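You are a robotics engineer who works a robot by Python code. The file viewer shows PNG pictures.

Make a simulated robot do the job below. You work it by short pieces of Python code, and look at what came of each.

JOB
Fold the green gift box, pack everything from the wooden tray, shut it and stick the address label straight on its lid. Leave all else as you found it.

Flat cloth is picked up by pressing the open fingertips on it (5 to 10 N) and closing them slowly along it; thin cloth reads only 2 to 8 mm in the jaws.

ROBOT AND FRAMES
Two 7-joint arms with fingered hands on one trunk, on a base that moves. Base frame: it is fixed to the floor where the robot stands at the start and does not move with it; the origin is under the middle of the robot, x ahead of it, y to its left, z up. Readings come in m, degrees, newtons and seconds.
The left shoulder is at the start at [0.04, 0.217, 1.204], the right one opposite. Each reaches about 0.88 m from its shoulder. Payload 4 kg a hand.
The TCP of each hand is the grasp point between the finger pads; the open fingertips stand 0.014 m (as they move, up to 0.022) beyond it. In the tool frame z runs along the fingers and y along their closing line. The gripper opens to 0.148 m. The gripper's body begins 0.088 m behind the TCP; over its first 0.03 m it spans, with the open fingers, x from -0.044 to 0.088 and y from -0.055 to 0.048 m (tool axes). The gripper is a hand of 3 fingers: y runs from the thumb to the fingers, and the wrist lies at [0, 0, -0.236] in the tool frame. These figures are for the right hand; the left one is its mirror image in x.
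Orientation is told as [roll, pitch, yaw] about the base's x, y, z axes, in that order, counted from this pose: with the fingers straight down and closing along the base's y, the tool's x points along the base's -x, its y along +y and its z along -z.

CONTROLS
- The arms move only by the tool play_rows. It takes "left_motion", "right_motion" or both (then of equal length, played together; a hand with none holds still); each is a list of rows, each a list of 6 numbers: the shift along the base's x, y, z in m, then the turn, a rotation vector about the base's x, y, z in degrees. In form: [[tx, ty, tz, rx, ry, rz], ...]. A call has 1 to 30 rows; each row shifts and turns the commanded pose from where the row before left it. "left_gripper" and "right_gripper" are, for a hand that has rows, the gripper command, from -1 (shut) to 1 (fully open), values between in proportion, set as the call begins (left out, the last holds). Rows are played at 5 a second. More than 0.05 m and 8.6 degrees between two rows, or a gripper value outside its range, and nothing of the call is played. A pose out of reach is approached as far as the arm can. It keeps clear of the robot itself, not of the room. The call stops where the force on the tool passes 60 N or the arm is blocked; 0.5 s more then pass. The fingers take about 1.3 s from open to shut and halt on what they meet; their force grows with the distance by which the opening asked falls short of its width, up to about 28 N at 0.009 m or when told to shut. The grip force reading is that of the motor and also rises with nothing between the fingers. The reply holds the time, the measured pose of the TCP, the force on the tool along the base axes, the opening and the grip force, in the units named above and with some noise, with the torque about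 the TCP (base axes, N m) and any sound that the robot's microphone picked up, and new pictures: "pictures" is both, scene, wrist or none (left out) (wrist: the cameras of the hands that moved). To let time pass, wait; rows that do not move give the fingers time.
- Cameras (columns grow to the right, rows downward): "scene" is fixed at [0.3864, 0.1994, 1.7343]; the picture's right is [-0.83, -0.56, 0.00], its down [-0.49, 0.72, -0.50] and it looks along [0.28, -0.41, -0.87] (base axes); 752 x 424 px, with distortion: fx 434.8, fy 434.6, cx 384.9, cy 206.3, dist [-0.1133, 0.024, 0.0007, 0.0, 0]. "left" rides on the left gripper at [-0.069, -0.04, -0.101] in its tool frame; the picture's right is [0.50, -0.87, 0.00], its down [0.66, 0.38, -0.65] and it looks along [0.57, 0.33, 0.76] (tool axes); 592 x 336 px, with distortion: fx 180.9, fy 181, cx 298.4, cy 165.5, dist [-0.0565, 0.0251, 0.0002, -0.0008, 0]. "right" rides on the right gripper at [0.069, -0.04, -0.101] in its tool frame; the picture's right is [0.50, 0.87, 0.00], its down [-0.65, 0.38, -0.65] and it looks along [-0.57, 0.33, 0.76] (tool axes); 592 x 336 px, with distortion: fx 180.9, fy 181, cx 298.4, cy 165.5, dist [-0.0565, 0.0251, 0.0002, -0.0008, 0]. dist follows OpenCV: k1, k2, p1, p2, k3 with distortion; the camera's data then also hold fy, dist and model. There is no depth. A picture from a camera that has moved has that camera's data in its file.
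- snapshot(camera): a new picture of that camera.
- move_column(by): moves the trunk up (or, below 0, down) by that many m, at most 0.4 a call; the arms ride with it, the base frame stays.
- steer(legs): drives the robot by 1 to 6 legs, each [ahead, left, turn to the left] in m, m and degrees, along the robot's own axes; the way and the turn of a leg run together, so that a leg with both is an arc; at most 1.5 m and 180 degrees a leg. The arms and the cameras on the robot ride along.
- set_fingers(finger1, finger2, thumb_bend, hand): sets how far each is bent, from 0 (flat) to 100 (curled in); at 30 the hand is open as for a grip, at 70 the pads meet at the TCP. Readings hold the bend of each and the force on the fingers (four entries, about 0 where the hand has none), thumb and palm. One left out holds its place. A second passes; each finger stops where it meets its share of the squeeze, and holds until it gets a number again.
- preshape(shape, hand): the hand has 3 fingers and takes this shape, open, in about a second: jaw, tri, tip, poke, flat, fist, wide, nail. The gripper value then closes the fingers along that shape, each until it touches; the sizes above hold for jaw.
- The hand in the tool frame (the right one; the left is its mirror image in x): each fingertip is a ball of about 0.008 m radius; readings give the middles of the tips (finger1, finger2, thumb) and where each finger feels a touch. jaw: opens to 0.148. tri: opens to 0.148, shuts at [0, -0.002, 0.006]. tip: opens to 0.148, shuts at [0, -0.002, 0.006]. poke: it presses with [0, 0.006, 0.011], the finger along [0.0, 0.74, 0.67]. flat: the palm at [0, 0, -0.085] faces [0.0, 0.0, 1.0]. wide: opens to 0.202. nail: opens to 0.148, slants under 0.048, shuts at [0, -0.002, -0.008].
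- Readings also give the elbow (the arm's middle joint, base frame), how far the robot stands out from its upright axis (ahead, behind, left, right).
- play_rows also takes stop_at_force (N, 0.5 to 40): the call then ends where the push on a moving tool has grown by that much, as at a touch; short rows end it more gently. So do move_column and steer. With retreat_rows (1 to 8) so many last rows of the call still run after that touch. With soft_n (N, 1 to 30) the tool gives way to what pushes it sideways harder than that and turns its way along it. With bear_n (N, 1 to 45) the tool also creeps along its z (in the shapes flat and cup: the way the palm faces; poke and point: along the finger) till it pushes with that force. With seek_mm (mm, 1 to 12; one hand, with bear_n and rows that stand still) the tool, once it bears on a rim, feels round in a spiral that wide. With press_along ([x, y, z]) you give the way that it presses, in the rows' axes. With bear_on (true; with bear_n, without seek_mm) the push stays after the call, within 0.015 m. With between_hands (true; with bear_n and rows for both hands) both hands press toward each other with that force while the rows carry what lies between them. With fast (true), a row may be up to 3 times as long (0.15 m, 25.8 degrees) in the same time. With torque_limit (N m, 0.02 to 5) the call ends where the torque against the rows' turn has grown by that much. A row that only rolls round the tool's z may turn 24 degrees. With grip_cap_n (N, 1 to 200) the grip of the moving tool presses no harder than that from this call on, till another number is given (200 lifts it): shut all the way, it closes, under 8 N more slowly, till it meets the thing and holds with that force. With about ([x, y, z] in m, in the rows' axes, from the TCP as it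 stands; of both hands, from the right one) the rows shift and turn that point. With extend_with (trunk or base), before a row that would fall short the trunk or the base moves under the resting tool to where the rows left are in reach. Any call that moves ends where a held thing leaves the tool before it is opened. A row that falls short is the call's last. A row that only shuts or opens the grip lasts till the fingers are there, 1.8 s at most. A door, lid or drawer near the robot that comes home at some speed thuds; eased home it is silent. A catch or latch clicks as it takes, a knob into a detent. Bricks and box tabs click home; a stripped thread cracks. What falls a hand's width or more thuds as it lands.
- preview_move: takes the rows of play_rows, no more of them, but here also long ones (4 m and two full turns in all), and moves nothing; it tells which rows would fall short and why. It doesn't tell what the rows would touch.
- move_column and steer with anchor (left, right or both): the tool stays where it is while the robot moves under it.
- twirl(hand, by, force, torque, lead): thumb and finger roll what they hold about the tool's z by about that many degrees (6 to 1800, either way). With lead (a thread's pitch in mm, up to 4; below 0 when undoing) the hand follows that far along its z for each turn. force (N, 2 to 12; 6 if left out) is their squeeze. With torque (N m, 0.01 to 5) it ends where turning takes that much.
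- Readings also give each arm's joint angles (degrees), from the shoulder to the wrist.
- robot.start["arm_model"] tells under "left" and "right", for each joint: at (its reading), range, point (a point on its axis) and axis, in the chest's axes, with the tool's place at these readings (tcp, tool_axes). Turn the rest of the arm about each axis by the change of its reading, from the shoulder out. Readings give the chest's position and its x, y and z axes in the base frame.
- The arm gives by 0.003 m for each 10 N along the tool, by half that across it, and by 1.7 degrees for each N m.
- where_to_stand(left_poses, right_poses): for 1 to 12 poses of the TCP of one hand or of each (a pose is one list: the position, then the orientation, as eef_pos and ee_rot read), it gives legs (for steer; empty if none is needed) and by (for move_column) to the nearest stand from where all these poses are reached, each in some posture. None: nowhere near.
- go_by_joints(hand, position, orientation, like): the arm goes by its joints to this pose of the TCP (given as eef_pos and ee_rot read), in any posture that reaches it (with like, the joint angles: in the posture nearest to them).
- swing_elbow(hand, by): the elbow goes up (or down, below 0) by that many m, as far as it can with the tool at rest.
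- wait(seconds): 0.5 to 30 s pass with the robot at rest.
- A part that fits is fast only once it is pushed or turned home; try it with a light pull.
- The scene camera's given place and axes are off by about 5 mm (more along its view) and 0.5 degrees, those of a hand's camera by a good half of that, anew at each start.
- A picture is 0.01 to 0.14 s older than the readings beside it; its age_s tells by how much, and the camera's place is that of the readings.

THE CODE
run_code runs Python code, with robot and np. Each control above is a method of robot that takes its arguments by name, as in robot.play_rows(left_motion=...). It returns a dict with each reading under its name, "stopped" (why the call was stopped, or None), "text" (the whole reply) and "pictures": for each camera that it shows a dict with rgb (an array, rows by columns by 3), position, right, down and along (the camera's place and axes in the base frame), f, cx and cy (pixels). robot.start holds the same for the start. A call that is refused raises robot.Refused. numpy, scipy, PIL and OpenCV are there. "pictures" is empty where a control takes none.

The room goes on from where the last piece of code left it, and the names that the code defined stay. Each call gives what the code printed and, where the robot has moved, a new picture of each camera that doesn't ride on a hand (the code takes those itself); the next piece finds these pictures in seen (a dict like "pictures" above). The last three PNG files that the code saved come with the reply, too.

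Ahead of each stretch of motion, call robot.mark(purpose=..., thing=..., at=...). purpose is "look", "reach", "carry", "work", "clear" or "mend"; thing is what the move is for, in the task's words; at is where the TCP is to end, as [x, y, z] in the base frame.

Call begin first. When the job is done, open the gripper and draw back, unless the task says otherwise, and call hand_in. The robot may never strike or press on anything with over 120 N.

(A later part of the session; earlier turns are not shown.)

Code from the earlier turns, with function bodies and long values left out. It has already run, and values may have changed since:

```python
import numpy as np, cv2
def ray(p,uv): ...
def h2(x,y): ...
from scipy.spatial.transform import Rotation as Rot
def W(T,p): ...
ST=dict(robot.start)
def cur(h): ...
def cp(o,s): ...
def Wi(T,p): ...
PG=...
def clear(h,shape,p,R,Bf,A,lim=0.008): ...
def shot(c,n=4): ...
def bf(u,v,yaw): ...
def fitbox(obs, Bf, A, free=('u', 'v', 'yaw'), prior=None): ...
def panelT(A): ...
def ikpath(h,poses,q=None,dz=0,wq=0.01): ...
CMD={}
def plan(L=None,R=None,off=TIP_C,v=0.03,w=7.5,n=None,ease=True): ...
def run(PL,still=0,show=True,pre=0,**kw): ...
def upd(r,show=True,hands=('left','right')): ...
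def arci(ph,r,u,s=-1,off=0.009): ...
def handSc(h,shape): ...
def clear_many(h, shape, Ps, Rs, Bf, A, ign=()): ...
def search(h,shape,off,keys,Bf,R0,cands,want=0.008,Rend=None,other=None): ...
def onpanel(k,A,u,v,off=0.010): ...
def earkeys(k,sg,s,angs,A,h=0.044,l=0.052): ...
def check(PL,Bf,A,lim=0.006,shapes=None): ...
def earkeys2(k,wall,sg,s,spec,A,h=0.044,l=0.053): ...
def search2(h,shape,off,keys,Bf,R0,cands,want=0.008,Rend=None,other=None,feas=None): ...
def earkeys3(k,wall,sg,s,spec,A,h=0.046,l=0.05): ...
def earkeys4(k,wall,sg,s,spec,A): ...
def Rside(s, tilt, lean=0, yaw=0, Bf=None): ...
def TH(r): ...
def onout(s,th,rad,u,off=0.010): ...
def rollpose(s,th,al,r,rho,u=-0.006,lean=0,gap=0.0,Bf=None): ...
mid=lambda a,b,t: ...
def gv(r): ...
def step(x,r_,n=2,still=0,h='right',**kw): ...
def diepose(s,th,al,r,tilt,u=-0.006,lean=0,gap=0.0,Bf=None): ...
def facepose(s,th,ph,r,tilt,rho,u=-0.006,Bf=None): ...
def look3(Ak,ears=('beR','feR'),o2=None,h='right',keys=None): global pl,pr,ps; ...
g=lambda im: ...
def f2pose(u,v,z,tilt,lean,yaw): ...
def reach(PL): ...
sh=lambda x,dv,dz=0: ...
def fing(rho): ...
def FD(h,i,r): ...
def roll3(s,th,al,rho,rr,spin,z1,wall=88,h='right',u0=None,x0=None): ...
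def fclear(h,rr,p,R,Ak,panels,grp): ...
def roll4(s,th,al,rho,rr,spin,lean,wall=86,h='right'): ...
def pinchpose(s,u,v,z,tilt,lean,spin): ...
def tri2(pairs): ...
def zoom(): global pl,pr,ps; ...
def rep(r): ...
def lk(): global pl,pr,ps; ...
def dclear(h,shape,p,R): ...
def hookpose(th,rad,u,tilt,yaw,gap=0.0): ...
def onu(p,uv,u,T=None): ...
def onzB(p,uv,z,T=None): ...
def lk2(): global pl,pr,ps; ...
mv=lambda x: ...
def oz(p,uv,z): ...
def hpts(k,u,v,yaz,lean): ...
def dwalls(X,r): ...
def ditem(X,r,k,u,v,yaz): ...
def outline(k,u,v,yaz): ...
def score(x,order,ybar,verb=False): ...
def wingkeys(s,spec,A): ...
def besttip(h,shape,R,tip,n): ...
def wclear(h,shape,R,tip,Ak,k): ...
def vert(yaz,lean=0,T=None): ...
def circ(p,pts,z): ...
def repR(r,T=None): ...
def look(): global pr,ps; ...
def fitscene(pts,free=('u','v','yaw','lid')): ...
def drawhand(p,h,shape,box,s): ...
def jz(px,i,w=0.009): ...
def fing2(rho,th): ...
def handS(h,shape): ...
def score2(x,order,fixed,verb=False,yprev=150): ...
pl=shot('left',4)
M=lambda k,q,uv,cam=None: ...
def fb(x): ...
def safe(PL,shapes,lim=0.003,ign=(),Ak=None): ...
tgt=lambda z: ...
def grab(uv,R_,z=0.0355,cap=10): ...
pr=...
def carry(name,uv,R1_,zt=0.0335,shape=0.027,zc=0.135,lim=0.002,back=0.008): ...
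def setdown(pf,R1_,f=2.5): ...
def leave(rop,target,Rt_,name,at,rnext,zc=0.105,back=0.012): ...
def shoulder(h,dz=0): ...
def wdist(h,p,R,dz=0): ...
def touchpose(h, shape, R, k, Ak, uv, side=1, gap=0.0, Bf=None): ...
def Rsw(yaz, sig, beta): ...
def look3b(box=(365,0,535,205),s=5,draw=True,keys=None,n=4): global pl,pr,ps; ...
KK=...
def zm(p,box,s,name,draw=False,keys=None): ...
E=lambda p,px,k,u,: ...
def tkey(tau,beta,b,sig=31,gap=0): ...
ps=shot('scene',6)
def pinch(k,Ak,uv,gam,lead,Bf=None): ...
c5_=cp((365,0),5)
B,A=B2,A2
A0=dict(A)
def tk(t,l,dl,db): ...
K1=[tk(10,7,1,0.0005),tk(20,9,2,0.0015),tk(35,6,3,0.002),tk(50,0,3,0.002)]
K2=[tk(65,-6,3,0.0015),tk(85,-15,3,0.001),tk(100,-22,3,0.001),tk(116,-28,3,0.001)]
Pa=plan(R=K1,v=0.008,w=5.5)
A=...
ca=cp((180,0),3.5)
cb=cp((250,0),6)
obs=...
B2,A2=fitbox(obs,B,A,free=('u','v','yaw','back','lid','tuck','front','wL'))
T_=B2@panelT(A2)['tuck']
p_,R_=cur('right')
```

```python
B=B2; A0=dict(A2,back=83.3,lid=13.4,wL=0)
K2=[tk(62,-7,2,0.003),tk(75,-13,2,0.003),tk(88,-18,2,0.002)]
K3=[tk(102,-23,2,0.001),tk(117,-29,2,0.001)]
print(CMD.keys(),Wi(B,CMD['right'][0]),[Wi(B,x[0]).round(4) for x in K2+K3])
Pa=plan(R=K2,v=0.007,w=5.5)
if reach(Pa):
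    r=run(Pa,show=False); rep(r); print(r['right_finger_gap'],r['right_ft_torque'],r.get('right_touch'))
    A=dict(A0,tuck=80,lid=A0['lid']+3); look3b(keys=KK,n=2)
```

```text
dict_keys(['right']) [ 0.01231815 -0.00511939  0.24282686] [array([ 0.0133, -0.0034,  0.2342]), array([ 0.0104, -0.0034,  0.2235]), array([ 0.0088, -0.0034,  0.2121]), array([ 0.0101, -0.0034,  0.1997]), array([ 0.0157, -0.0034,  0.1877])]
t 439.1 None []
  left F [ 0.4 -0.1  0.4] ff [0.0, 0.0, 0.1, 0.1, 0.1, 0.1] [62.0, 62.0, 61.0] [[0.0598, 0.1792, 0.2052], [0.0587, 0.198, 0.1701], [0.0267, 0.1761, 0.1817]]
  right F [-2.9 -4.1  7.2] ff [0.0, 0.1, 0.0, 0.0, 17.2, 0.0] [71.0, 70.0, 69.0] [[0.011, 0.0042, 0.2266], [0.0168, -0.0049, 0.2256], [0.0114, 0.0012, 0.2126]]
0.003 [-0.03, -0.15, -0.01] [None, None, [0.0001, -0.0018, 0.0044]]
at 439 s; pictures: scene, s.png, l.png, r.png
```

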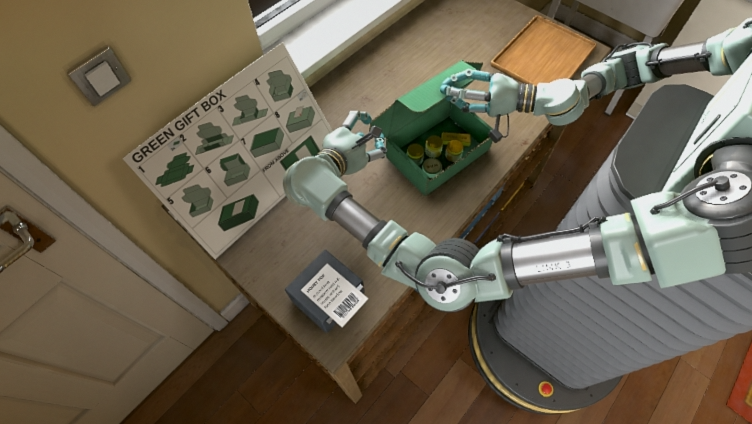

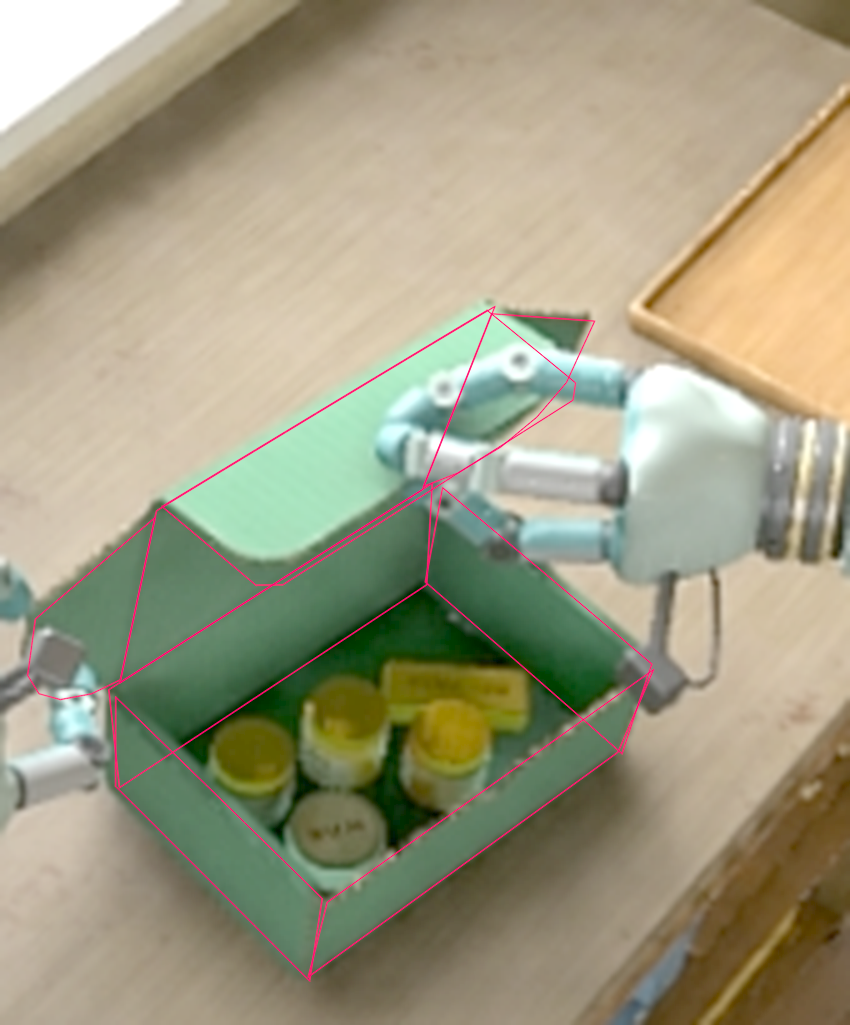

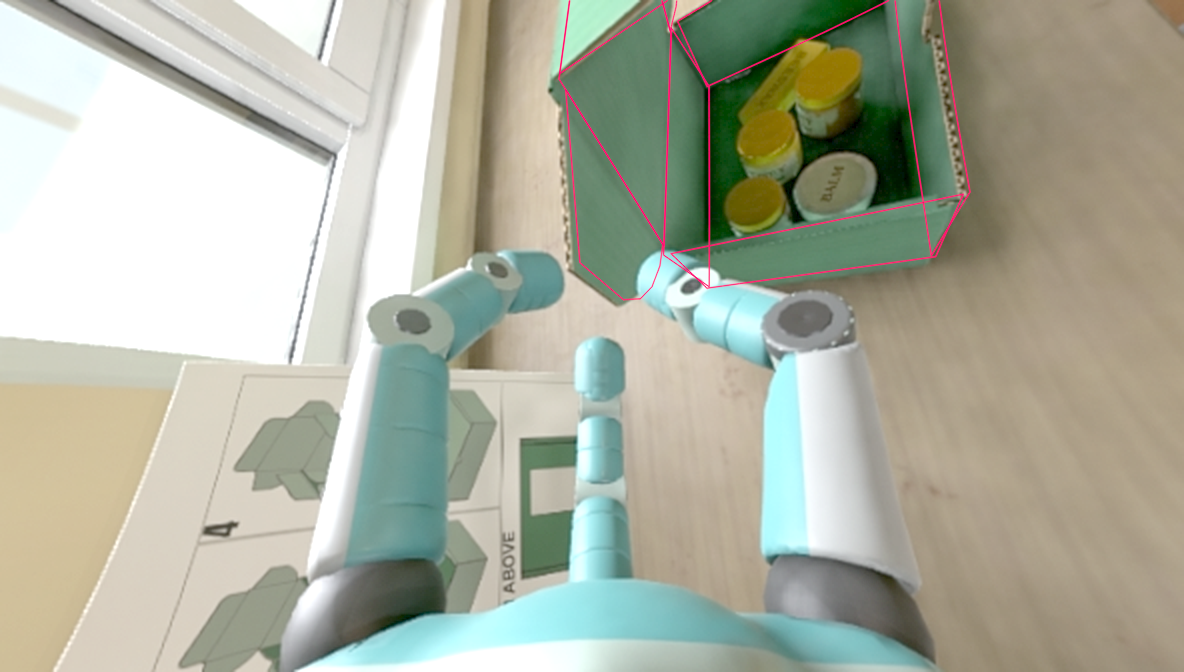

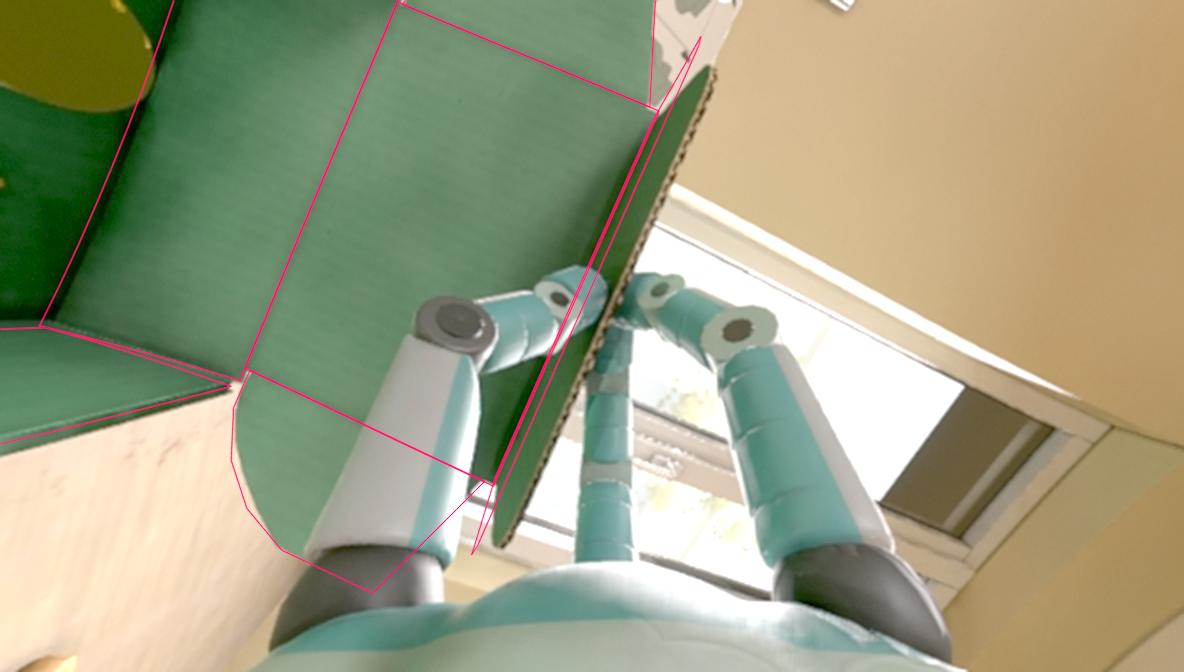

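```python
K3=[tk(102,-19,2,0.001),tk(115,-24,2,0.001)]
Pa=plan(R=K3,v=0.007,w=5.5)
print([clear('right',0.01,*x,B,dict(A0,tuck=110),0.01) for x in Pa['right'][-1:]])
if reach(Pa):
    r=run(Pa,show=False,right_gripper=-1,grip_cap_n=8); rep(r); print(r['right_finger_gap'],r['right_ft_torque'],r.get('right_touch'))
    A=dict(A0,tuck=108,lid=A0['lid']+2); look3b(keys=KK,n=1)
```

```text
[[(-7, 'tuck', 'f2tip'), (-4, 'tuck', 'f1tip'), (-4, 'tuck', 'f23'), (0, 'tuck', 'f13'), (2, 'tuck', 'th3'), (2, 'tuck', 'thtip'), (5, 'tuck', 'f22')]]
t 440.9 None []
  left F [-0.2  0.9  0.7] ff [0.0, 0.0, 0.0, 0.0, 0.0, 0.0] [62.0, 62.0, 61.0] [[0.0601, 0.1793, 0.2053], [0.0589, 0.1981, 0.1701], [0.0269, 0.176, 0.1817]]
  right F [-1.  -2.5  4.6] ff [0.0, 0.1, 0.0, 0.0, 6.9, 0.0] [70.0, 70.0, 69.0] [[0.0119, 0.0047, 0.2002], [0.0183, -0.0044, 0.2029], [0.0185, 0.0015, 0.1874]]
0.003 [-0.03, -0.08, -0.04] [None, None, [0.0014, -0.0031, 0.005]]
at 441 s; pictures: scene, s.png, l.png, r.png
```

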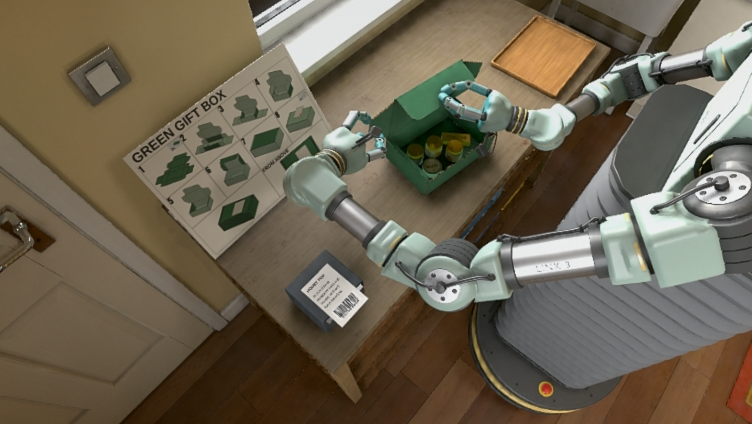

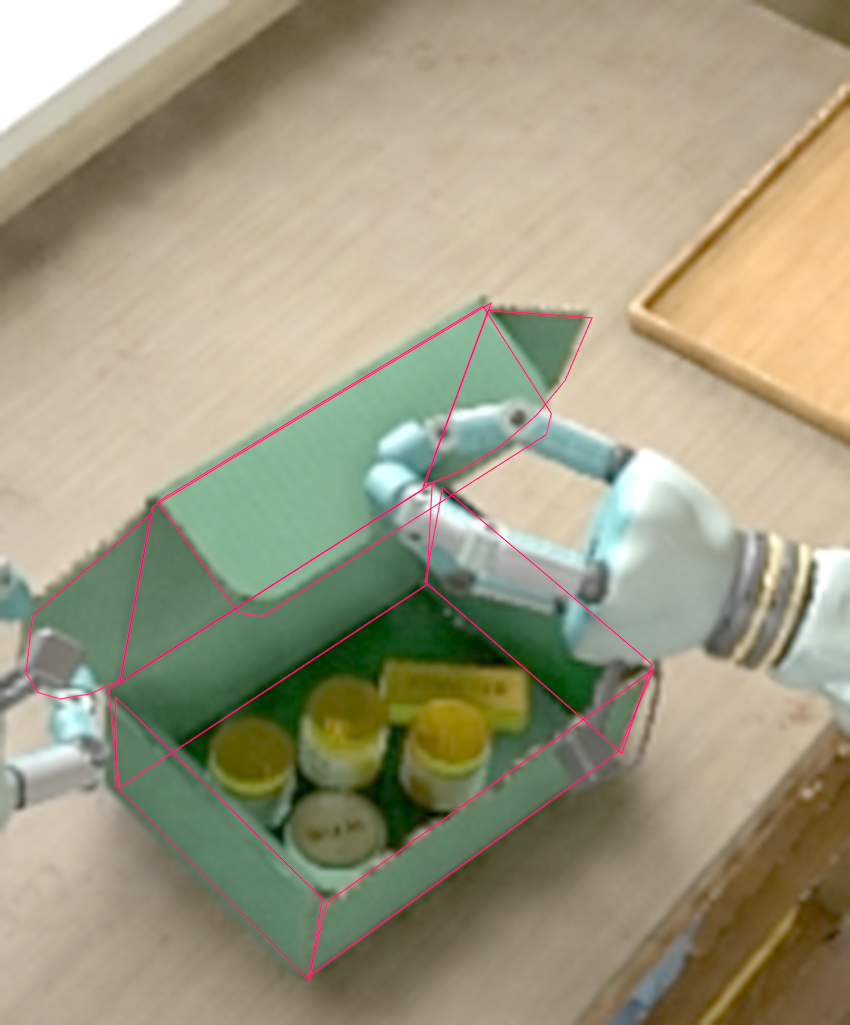

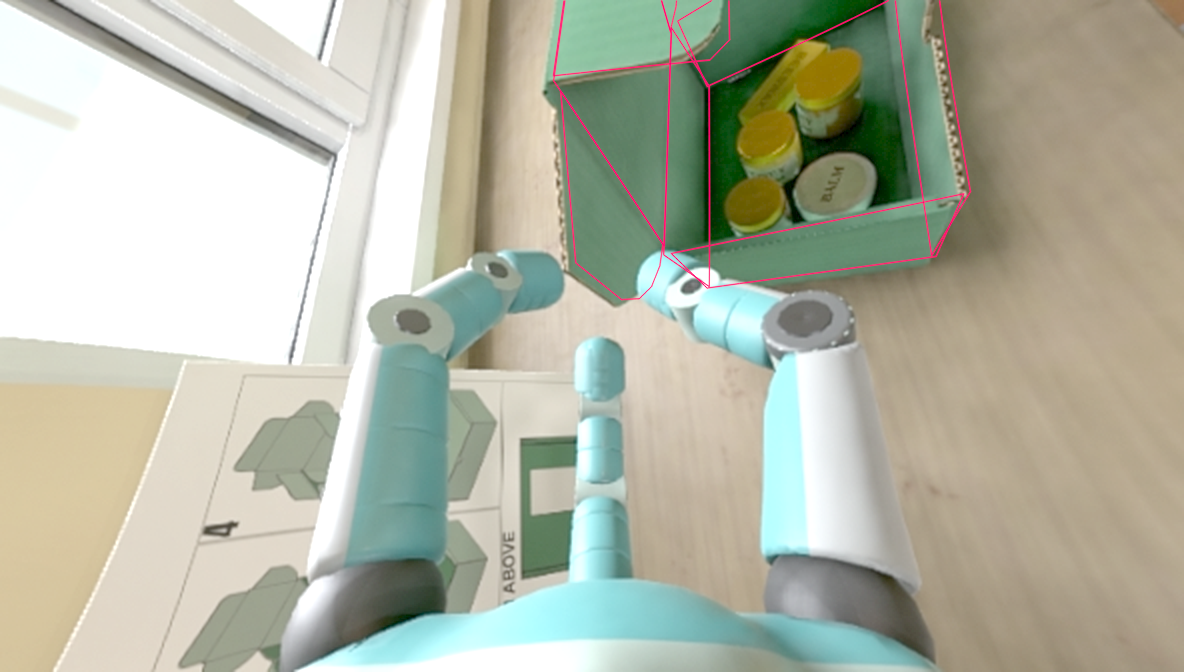

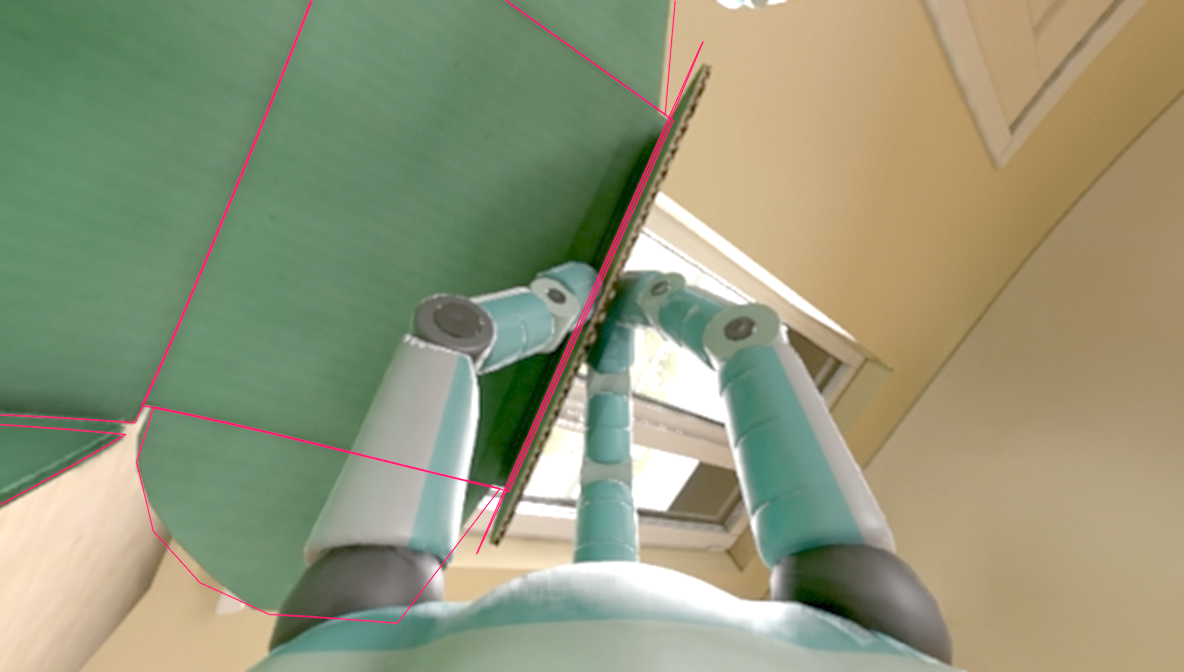

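```python
B=bf(0.1665,0.0905,-10.6); Ar=dict(A0,back=83.5,lid=12.8,tuck=57,wL=0,wR=18); Afold=dict(Ar,tuck=104)
aP,dP=0.103,0.050
def wp(s,phi,az,lidadd=0,gam=32,da=0,dd=0,Ab=None):
    k='wL' if s>0 else 'wR'; Ab=Ab or Ar; Ak=dict(Ab,**{k:phi,'lid':Ab['lid']+lidadd})
    return pinch(k,Ak,(0.147+aP+da,s*(0.1018+dP+dd)),gam,az-90-phi)
xL=wp(1,0,113); xR=wp(-1,18,116)
print(Wi(B,xL[0]),Wi(B,xR[0]),wdist('left',*xL),wdist('right',*xR))
Rr0=CMD['right'][1]; RR=xR[1]; print(np.degrees(Rot.from_matrix(RR@Rr0.T).magnitude()))
k1=tk(88,-2,1,0); k2=tk(66,14,0,-0.012)
preR=(xR[0]-RR[:,2]*0.04,RR); preL=(xL[0]-xL[1][:,2]*0.034,xL[1])
KR=[k1,k2,(W(B,[-0.034,-0.03,0.238]),k2[1]),(W(B,[-0.045,-0.10,0.225]),mid(k2[1],RR,0.35)),(W(B,[-0.015,-0.17,0.205]),mid(k2[1],RR,0.8)),preR]
Pb=plan(R=KR,v=0.025,w=8)
for x in Pb['right']: print(Wi(B,x[0]).round(3),clear('right',0.024,*x,B,Ar,0.006)[:3])
print(ikpath('right',Pb['right'][::3]))
# the whole wing job, for clearance and reach
spec=[(40,142,0),(65,144,0),(93,144,0),(93,144,20),(93,144,46)]
for s,h in ((1,'left'),(-1,'right')):
    P_=[]
    for phi,az,la in spec:
        x=wp(s,phi,az,la,gam=32+la*0.75); P_.append(x); Ak=dict(Ar,wL=phi,wR=phi,lid=Ar['lid']+la)
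        print(h,phi,la,Wi(B,x[0]).round(3),(B[:3,:3].T@x[1][:,2]).round(2),round(wdist(h,*x),3),[c for c in clear(h,0.01,*x,B,Ak,0.015) if not (c[1][0]=='w' and c[2][-1] in 'p3')])
    print(ikpath(h,[xL if s>0 else xR]+P_))
```

```text
[0.07138099 0.15765599 0.1771539 ] [ 0.05570671 -0.1552395   0.17542345] 0.6028183917536357 0.43957673656669755
93.13892924314503
[ 0.011 -0.004  0.202] [(4, 'tuck', 'f22'), (4, 'tuck', 'f23')]
[ 0.006 -0.003  0.225] [(-9, 'tuck', 'f2tip'), (-8, 'tuck', 'f23'), (-7, 'tuck', 'f22')]
[-0.007 -0.008  0.237] [(-4, 'tuck', 'f2tip'), (-3, 'tuck', 'f23')]
[-0.026 -0.022  0.238] []
[-0.038 -0.038  0.238] []
[-0.043 -0.056  0.235] []
[-0.046 -0.077  0.231] []
[-0.046 -0.097  0.226] []
[-0.042 -0.113  0.222] []
[-0.036 -0.129  0.218] []
[-0.03  -0.145  0.213] []
[-0.022 -0.16   0.209] []
[-0.015 -0.17   0.205] []
[ 0.005 -0.181  0.2  ] []
[ 0.028 -0.185  0.196] []
[ 0.039 -0.186  0.195] []
[([35, 20, -77, 103, -41, -60, 105], 0.0, 0, [-0.04, -0.01, 0.18]), ([36, 23, -76, 121, -17, -73, 95], 0.0, 0, [-0.08, -0.02, 0.25]), ([33, 32, -70, 132, -2, -76, 104], 0.0, 0, [-0.1, -0.08, 0.28]), ([32, 43, -61, 135, 18, -66, 112], 0.0, 0, [-0.08, -0.15, 0.3]), ([34, 52, -56, 128, 39, -48, 113], 0.0, 0, [-0.04, -0.21, 0.31]), ([41, 53, -56, 112, 71, -37, 93], 0.0, 0, [0.04, -0.26, 0.31])]
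left 40 0 [0.036 0.146 0.173] [ 0.72 -0.52 -0.45] 0.481 [(13, 'wL', 'th2')]
left 65 0 [0.023 0.128 0.172] [ 0.74 -0.5  -0.45] 0.459 [(9, 'wL', 'th2')]
left 93 0 [0.019 0.105 0.171] [ 0.74 -0.5  -0.45] 0.447 [(6, 'wL', 'th2')]
left 93 20 [-0.011  0.104  0.145] [ 0.82 -0.4  -0.41] 0.418 [(5, 'wL', 'th2'), (10, 'wL', 'f12'), (13, 'tuck', 'f12')]
left 93 46 [-0.034  0.103  0.098] [ 0.92 -0.23 -0.31] 0.421 [(0, 'tuck', 'f12'), (0, 'wL', 'f12'), (4, 'tuck', 'f11'), (6, 'wL', 'th2'), (9, 'front', 'th2'), (9, 'oL', 'f23'), (9, 'oL', 'f2tip'), (9, 'sL', 'f23'), (9, 'sL', 'f2tip'), (11, 'iL', 'f2tip'), (12, 'iL', 'f23'), (12, 'iL', 'th3'), (12, 'iL', 'thtip'), (12, 'sL', 'th3'), (12, 'sL', 'thtip'), (14, 'feL', 'f23'), (14, 'iL', 'th2'), (14, 'sL', 'th2'), (15, 'feL', 'f2tip'), (15, 'front', 'th1')]
[([50, 28, -26, 53, 124, -94, 35], 0.0, 0, [0.21, 0.43, 0.29]), ([27, 37, -24, 95, 88, -56, 69], 0.0, 0, [0.08, 0.38, 0.28]), ([25, 37, -25, 101, 80, -54, 77], 0.0, 0, [0.06, 0.36, 0.28]), ([24, 36, -26, 104, 75, -55, 82], 0.0, 0, [0.05, 0.34, 0.28]), ([15, 37, -27, 111, 56, -45, 82], 0.0, 0, [0.0, 0.32, 0.24]), ([4, 33, -30, 111, 15, -30, 93], 0.0, 0, [-0.05, 0.29, 0.17])]
right 40 0 [ 0.036 -0.146  0.173] [ 0.72  0.52 -0.45] 0.377 [(13, 'wR', 'th2')]
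right 65 0 [ 0.023 -0.128  0.172] [ 0.74  0.5  -0.45] 0.37 [(9, 'wR', 'th2')]
right 93 0 [ 0.019 -0.105  0.171] [ 0.74  0.5  -0.45] 0.375 [(6, 'wR', 'th2')]
right 93 20 [-0.011 -0.104  0.145] [ 0.82  0.4  -0.41] 0.371 [(5, 'wR', 'th2'), (10, 'wR', 'f12'), (13, 'tuck', 'f12')]
right 93 46 [-0.034 -0.103  0.098] [ 0.92  0.23 -0.31] 0.414 [(0, 'tuck', 'f12'), (0, 'wR', 'f12'), (4, 'tuck', 'f11'), (6, 'wR', 'th2'), (9, 'front', 'th2'), (9, 'oR', 'f23'), (9, 'oR', 'f2tip'), (9, 'sR', 'f23'), (9, 'sR', 'f2tip'), (11, 'iR', 'f2tip'), (12, 'iR', 'f23'), (12, 'iR', 'th3'), (12, 'iR', 'thtip'), (12, 'sR', 'th3'), (12, 'sR', 'thtip'), (14, 'iR', 'th2'), (14, 'sR', 'th2'), (15, 'feR', 'f23'), (15, 'feR', 'f2tip'), (15, 'front', 'th1')]
[([46, 48, -64, 106, 66, -33, 96], 0.0, 0, [0.06, -0.23, 0.29]), ([30, 37, -52, 121, 25, -65, 149], 0.0, 0, [-0.01, -0.15, 0.28]), ([30, 34, -54, 122, 22, -71, 153], 0.0, 0, [-0.03, -0.12, 0.28]), ([30, 30, -55, 121, 21, -74, 154], 0.0, 0, [-0.03, -0.1, 0.28]), ([25, 27, -61, 122, 6, -81, 154], 0.0, 0, [-0.07, -0.07, 0.24]), ([19, 20, -68, 112, -17, -86, 159], 0.0, 0, [-0.11, -0.02, 0.17])]
at 441 s; pictures: none, as the robot has not moved
```

```python
Pa=plan(R=KR[:3],v=0.014,w=6)
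robot.mark(purpose='clear',thing='tuck flap of the green gift box',at=list(map(float,KR[2][0])))
r=run(Pa,show=False,pre=1,right_gripper=float(gv(0.024))); rep(r)
if not r['stopped']:
    CMD.clear(); Pb=plan(L=[preL],R=KR[3:],v=0.028,w=8)
    if safe(Pb,{'left':0.024,'right':0.024},0.004,Ak=Ar):
        robot.mark(purpose='reach',thing='lid wings of the green gift box',at=list(map(float,xR[0])))
        r=run(Pb,show=False); rep(r); print(r['right_joint angles'],r['left_joint angles'])
    A=dict(Ar); look3b(keys=KK,n=3)
```

```text
t 444.5 None []
  left F [-0.6 -0.6 -0.5] ff [0.0, 0.0, 0.1, 0.0, 0.0, 0.0] [62.0, 62.0, 61.0] [[0.0609, 0.1792, 0.2044], [0.0597, 0.198, 0.1692], [0.0278, 0.1759, 0.1808]]
  right F [ 0.6 -0.   0.9] ff [0.1, 0.0, 0.0, 0.0, 0.0, 0.0] [62.0, 61.0, 61.0] [[-0.0406, -0.0095, 0.2511], [-0.0179, -0.0418, 0.2501], [-0.0313, -0.026, 0.2141]]
t 448.5 None []
  left F [-0.6  0.6 -0.5] ff [0.1, 0.0, 0.1, 0.0, 0.0, 0.0] [62.0, 62.0, 61.0] [[0.0754, 0.1739, 0.209], [0.0711, 0.1934, 0.1745], [0.0408, 0.17, 0.1877]]
  right F [-0.  -0.6 -1.5] ff [0.0, 0.0, 0.0, 0.0, 0.1, 0.0] [62.0, 61.0, 61.0] [[0.0554, -0.175, 0.2133], [0.0501, -0.1936, 0.1789], [0.02, -0.1684, 0.1925]]
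[44.8, 54.6, -61.7, 113.3, 67.4, -33.5, 97.2] [49.5, 32.9, -26.7, 56.7, 128.7, -95.4, 36.8]
at 448 s; pictures: scene, s.png, l.png, r.png
```

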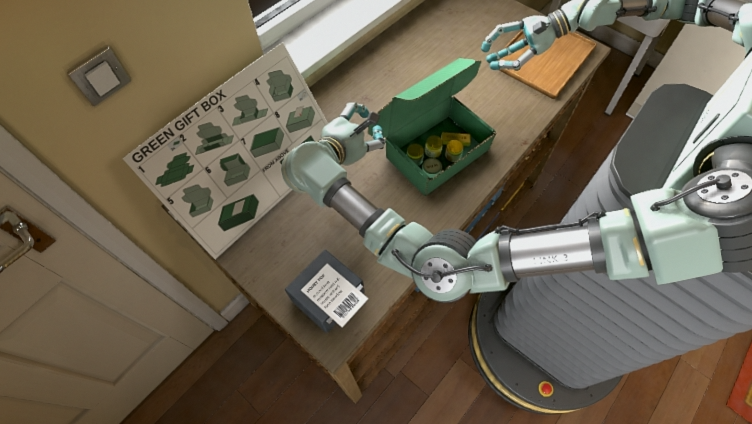

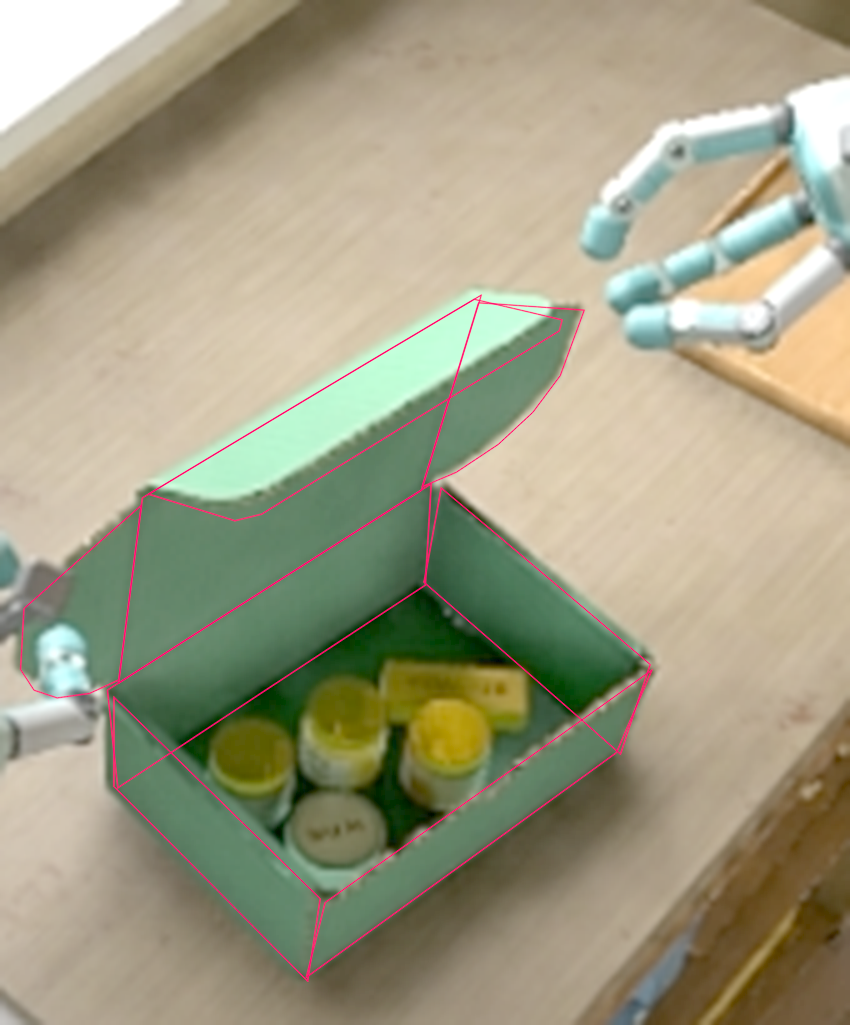

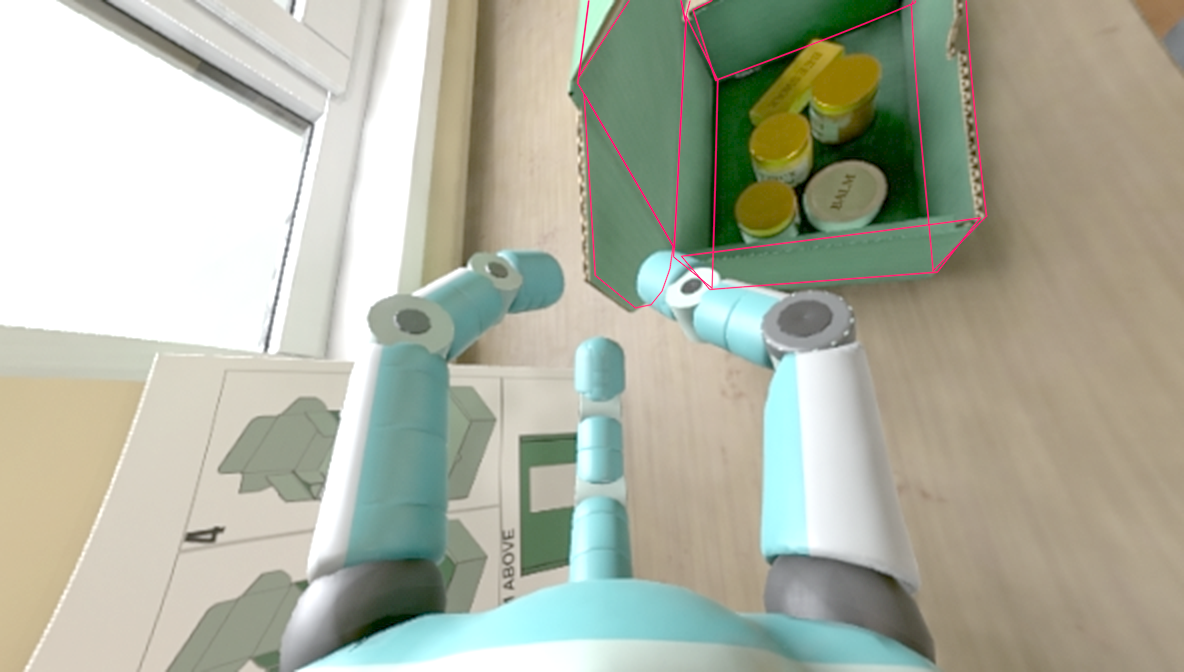

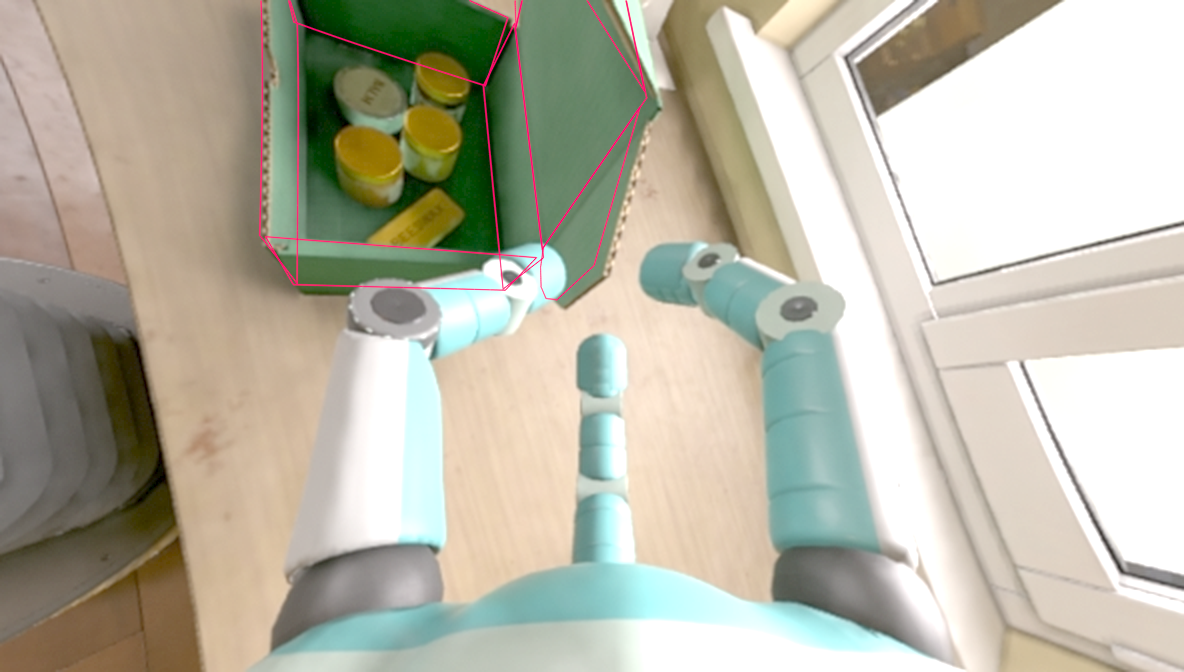

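```python
obs=[(pl,h2(586,281),'wL',(0.262,0.165)),(pl,h2(632,311),'wL',(0.215,0.165)),(pl,h2(571,95),'lid',(0.291,0.1018)),(pl,h2(980,218),'front',(-0.147,0.1087)),(pl,h2(934,274),'base',(-0.075,0.1116)),(pl,h2(716,82),'base',(0.073,-0.1045))]
obs+=[(pr,h2(605,277),'wR',(0.262,-0.165)),(pr,h2(566,308),'wR',(0.215,-0.165)),(pr,h2(660,110),'lid',(0.291,-0.1018)),(pr,h2(301,294),'base',(-0.075,-0.1116)),(pr,h2(263,241),'front',(-0.147,-0.1087)),(pr,h2(486,87),'base',(0.073,0.1045))]
obs+=[(ps,c5_(306,977),'base',(-0.075,0.1116)),(ps,c5_(110,787),'base',(0.075,0.1116)),(ps,c5_(620,752),'base',(-0.075,-0.1116)),(ps,c5_(582,308),'wR',(0.262,-0.165)),(ps,c5_(140,490),'lid',(0.291,0.1018))]+[E(ps,c5_(*q),'tuck',0.357) for q in [(300,468),(500,340)]]+[E(pl,h2(*q),'lid',0.147) for q in [(676,150)]]+[E(pr,h2(*q),'lid',0.147) for q in [(532,150)]]
B2,A2=fitbox(obs,B,A,free=('u','v','yaw','back','lid','tuck','front','wL','wR'))
for p,k,s,pts in ((pl,'wL',1,[(586,281),(632,311)]),(pr,'wR',-1,[(605,277),(566,308)])):
    T_=B2@panelT(A2)[k]
    for q in pts:
        d=T_[:3,:3].T@ray(p,h2(*q)); c=Wi(T_,np.array(p['position'])); t=(s*0.165-c[1])/d[1]; print(k,(c+t*d).round(4))
```

```text
{'u': (0.1677, 0.0006), 'v': (0.0889, 0.0003), 'yaw': (-10.4, 0.2), 'back': (81.3, 0.9), 'lid': (14.7, 1.2), 'tuck': (52.5, 1.4), 'front': (86.5, 0.8), 'wL': (0.4, 0.9), 'wR': (17.3, 0.8)} res [ 2.3 -2.8  0.3 -3.1 -1.3 -3.3  1.3  1.6  1.   0.6 -0.5  0.3 -3.4  1.3
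 -3.1  1.2 -1.1  2.7 -2.6  2.2 -1.3 -0.4  1.5  0.3  0.   0.5 -0.1 -0.8
 -0.5 -1.7 -2.3  0.1 -0.5  0.6 -0.6  0.6 -1.  -1.6]
wL [ 0.2541  0.165  -0.005 ]
wL [ 0.2053  0.165  -0.0022]
wR [ 0.2553 -0.165  -0.0027]
wR [ 0.2063 -0.165  -0.0028]
at 448 s; pictures: none, as the robot has not moved
```

```python
B,A=B2,A2
ps=shot('scene',10)
zm(ps,(440,45,510,110),14,'a.png'); zm(pr,(240,20,360,170),6,'b.png'); zm(pl,(260,20,380,170),6,'c.png')
```

```text
at 448 s; pictures: a.png, b.png, c.png
```

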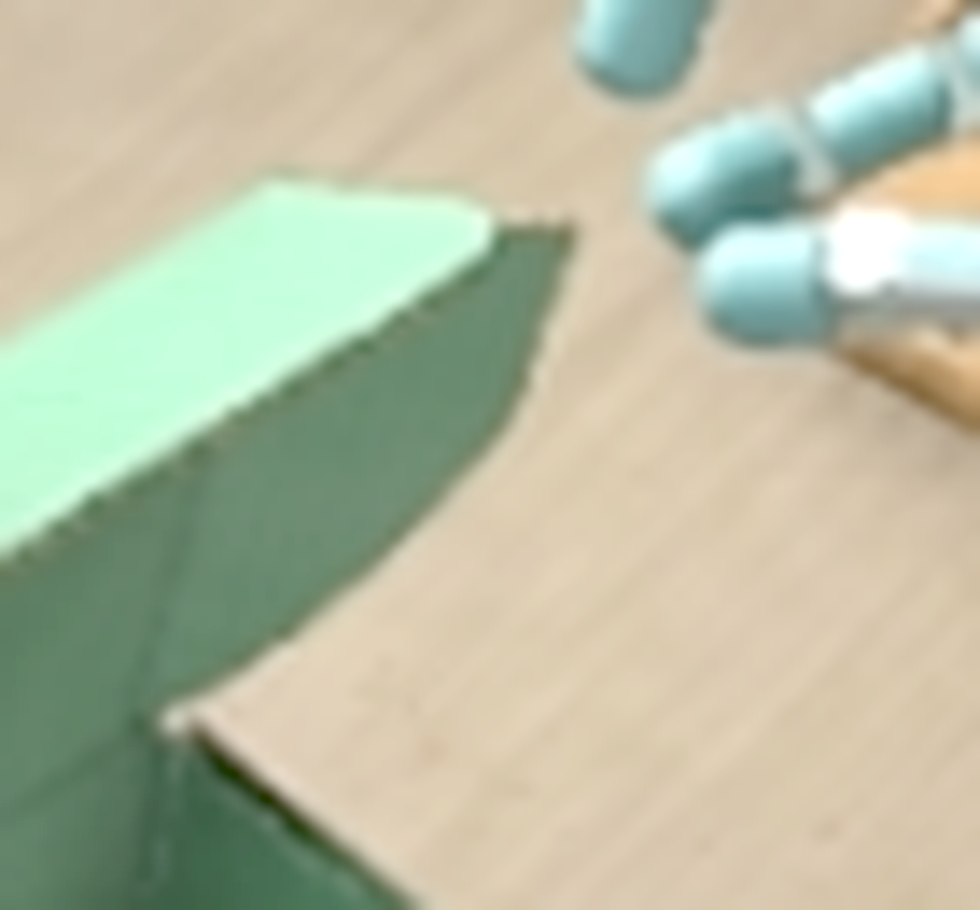

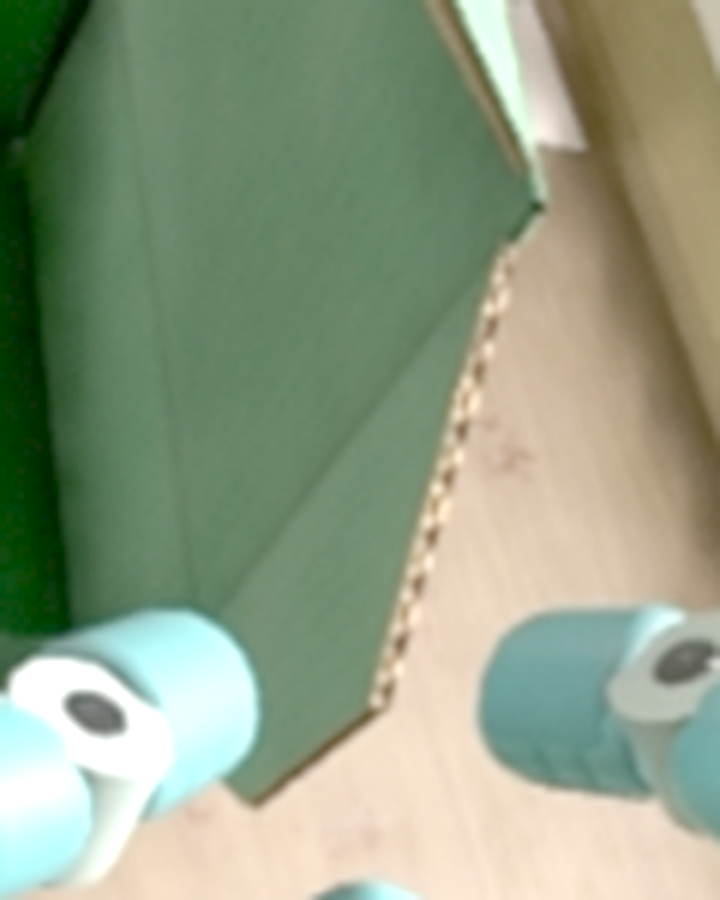

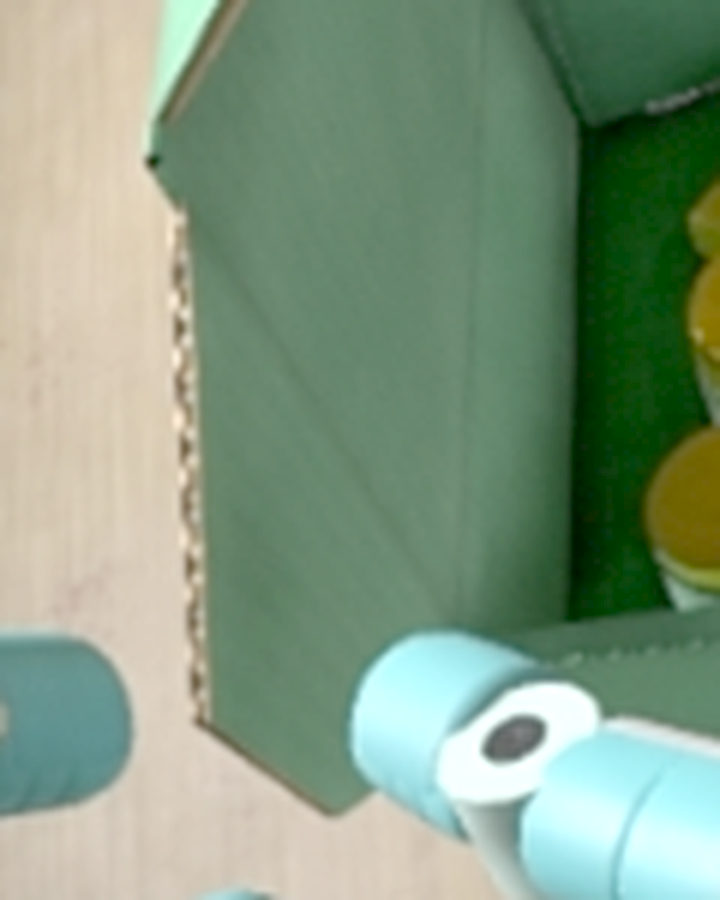

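```python
ca=cp((440,45),14); cb=cp((240,20),6); cc=cp((260,20),6)
TT=panelT(A)
for a_,b_,k in [((577,225),(380,708),'wR'),((520,405),(256,805),'wR'),((275,175),(540,207),'lid')]:
    X,e=tri2([(ps,ca(*a_)),(pr,cb(*b_))]); print(k,Wi(B@TT[k],X).round(4),e)
def onpan(p,px,k,Bf=None,Ak=None):
    T_=(B if Bf is None else Bf)@panelT(Ak or A)[k]; d=T_[:3,:3].T@ray(p,px); c=Wi(T_,np.array(p['position'])); return (c+d*(-0.001-c[2])/d[2]).round(4)
print('R crease',[onpan(pr,cb(*q),'lid') for q in [(470,285),(350,430),(230,595)]],[onpan(pr,cb(*q),'lid') for q in [(135,150),(185,520)]],onpan(pr,cb(540,207),'lid'))
print('L crease',[onpan(pl,cc(*q),'lid') for q in [(215,275),(330,435),(440,590)]],[onpan(pl,cc(*q),'lid') for q in [(480,100),(462,520)]],onpan(pl,cc(152,160),'lid'))
print([onpan(pl,cc(*q),'wL') for q in [(185,210),(203,720),(332,815)]],[onpan(pr,cb(*q),'wR') for q in [(505,245),(380,708),(256,805)]])
```

```text
wR [ 2.602e-01 -1.673e-01 -1.000e-04] [1.0, 1.0]
wR [ 0.2142 -0.1685  0.0008] [0.6, 0.6]
lid [ 0.29   -0.1025 -0.0018] [0.4, 0.4]
R crease [array([ 0.2737, -0.1021, -0.001 ]), array([ 0.2322, -0.0997, -0.001 ]), array([ 0.1651, -0.1   , -0.001 ])] [array([ 0.1398,  0.0498, -0.001 ]), array([ 0.1416, -0.0676, -0.001 ])] [ 0.2914 -0.1039 -0.001 ]
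L crease [array([ 0.2694,  0.104 , -0.001 ]), array([ 0.2243,  0.1007, -0.001 ]), array([ 0.1514,  0.0955, -0.001 ])] [array([ 0.1379, -0.0611, -0.001 ]), array([ 0.1354,  0.0683, -0.001 ])] [ 0.2878  0.1017 -0.001 ]
[array([ 0.2789,  0.1015, -0.001 ]), array([ 0.2602,  0.1669, -0.001 ]), array([ 0.2106,  0.1667, -0.001 ])] [array([ 0.2837, -0.1037, -0.001 ]), array([ 0.2605, -0.167 , -0.001 ]), array([ 0.2104, -0.1667, -0.001 ])]
at 448 s; pictures: none, as the robot has not moved
```

```python
for s,k in ((1,'wL'),(-1,'wR')):
    PG[k]=[(0.15,s*0.101764),(0.155,s*0.1205),(0.17,s*0.142),(0.19,s*0.158),(0.212,s*0.167),(0.26,s*0.167),(0.284,s*0.101764)]
A.update(back=82.5,lid=13.2); Ar=dict(A); aP,dP=0.099,0.051
xL=wp(1,A['wL'],113); xR=wp(-1,A['wR'],116)
CMD.clear()
KL=[(xL[0]-xL[1][:,2]*0.018+B[:3,0]*0.004,xL[1]),(xL[0]+B[:3,0]*0.001,xL[1])]; KR=[(xR[0]-xR[1][:,2]*0.02+B[:3,0]*0.002,xR[1]),xR]
Pa=plan(L=KL,R=KR,v=0.012)
for h in Pa: print([clear(h,0.024,*x,B,A,0.004) for x in Pa[h]])
if safe(Pa,{'left':0.024,'right':0.024},0.001):
    r=run(Pa,show=False); rep(r)
    r=upd(robot.play_rows(left_motion=[[0]*6],right_motion=[[0]*6],left_gripper=-1,right_gripper=-1,grip_cap_n=24),show=False); rep(r)
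    for h in ('left','right'): print(r[h+'_finger_gap'],r[h+'_grasp_force'],r.get(h+'_touch'),r[h+'_ft_torque'])
    look3b(keys=KK,n=2)
```

```text
[[], [], [], [(2, 'wL', 'f2tip')], [(2, 'wL', 'f2tip')]]
[[], [], [], [], []]
t 450.4 None []
  left F [-0.4 -0.8  0.5] ff [0.0, 0.1, 0.0, 0.1, 0.0, 0.1] [62.0, 62.0, 61.0] [[0.0911, 0.1497, 0.1892], [0.0861, 0.1693, 0.1548], [0.0561, 0.1458, 0.1685]]
  right F [-0.7 -0.2 -0.8] ff [0.1, 0.0, 0.0, 0.0, 0.0, 0.0] [62.0, 61.0, 61.0] [[0.0755, -0.1509, 0.1849], [0.0699, -0.1698, 0.1507], [0.04, -0.1444, 0.1643]]
t 452.5 None []
  left F [-0.3 -3.6 -0.4] ff [0.0, 0.1, 0.1, 0.0, 22.1, 0.0] [72.0, 71.0, 67.0] [[0.0784, 0.1534, 0.1752], [0.0788, 0.1585, 0.1663], [0.0657, 0.1503, 0.1693]]
  right F [0.7 2.7 0.6] ff [0.1, 0.0, 0.2, 0.0, 22.3, 0.0] [71.0, 71.0, 68.0] [[0.0651, -0.1537, 0.1711], [0.0647, -0.1578, 0.164], [0.0539, -0.1506, 0.1659]]
0.0058 24.0 [None, None, [-0.0009, -0.0072, 0.0056]] [0.0, 0.03, -0.12]
0.0025 23.6 [None, None, [0.0003, -0.0056, 0.0059]] [0.01, -0.03, 0.03]
at 453 s; pictures: scene, s.png, l.png, r.png
```

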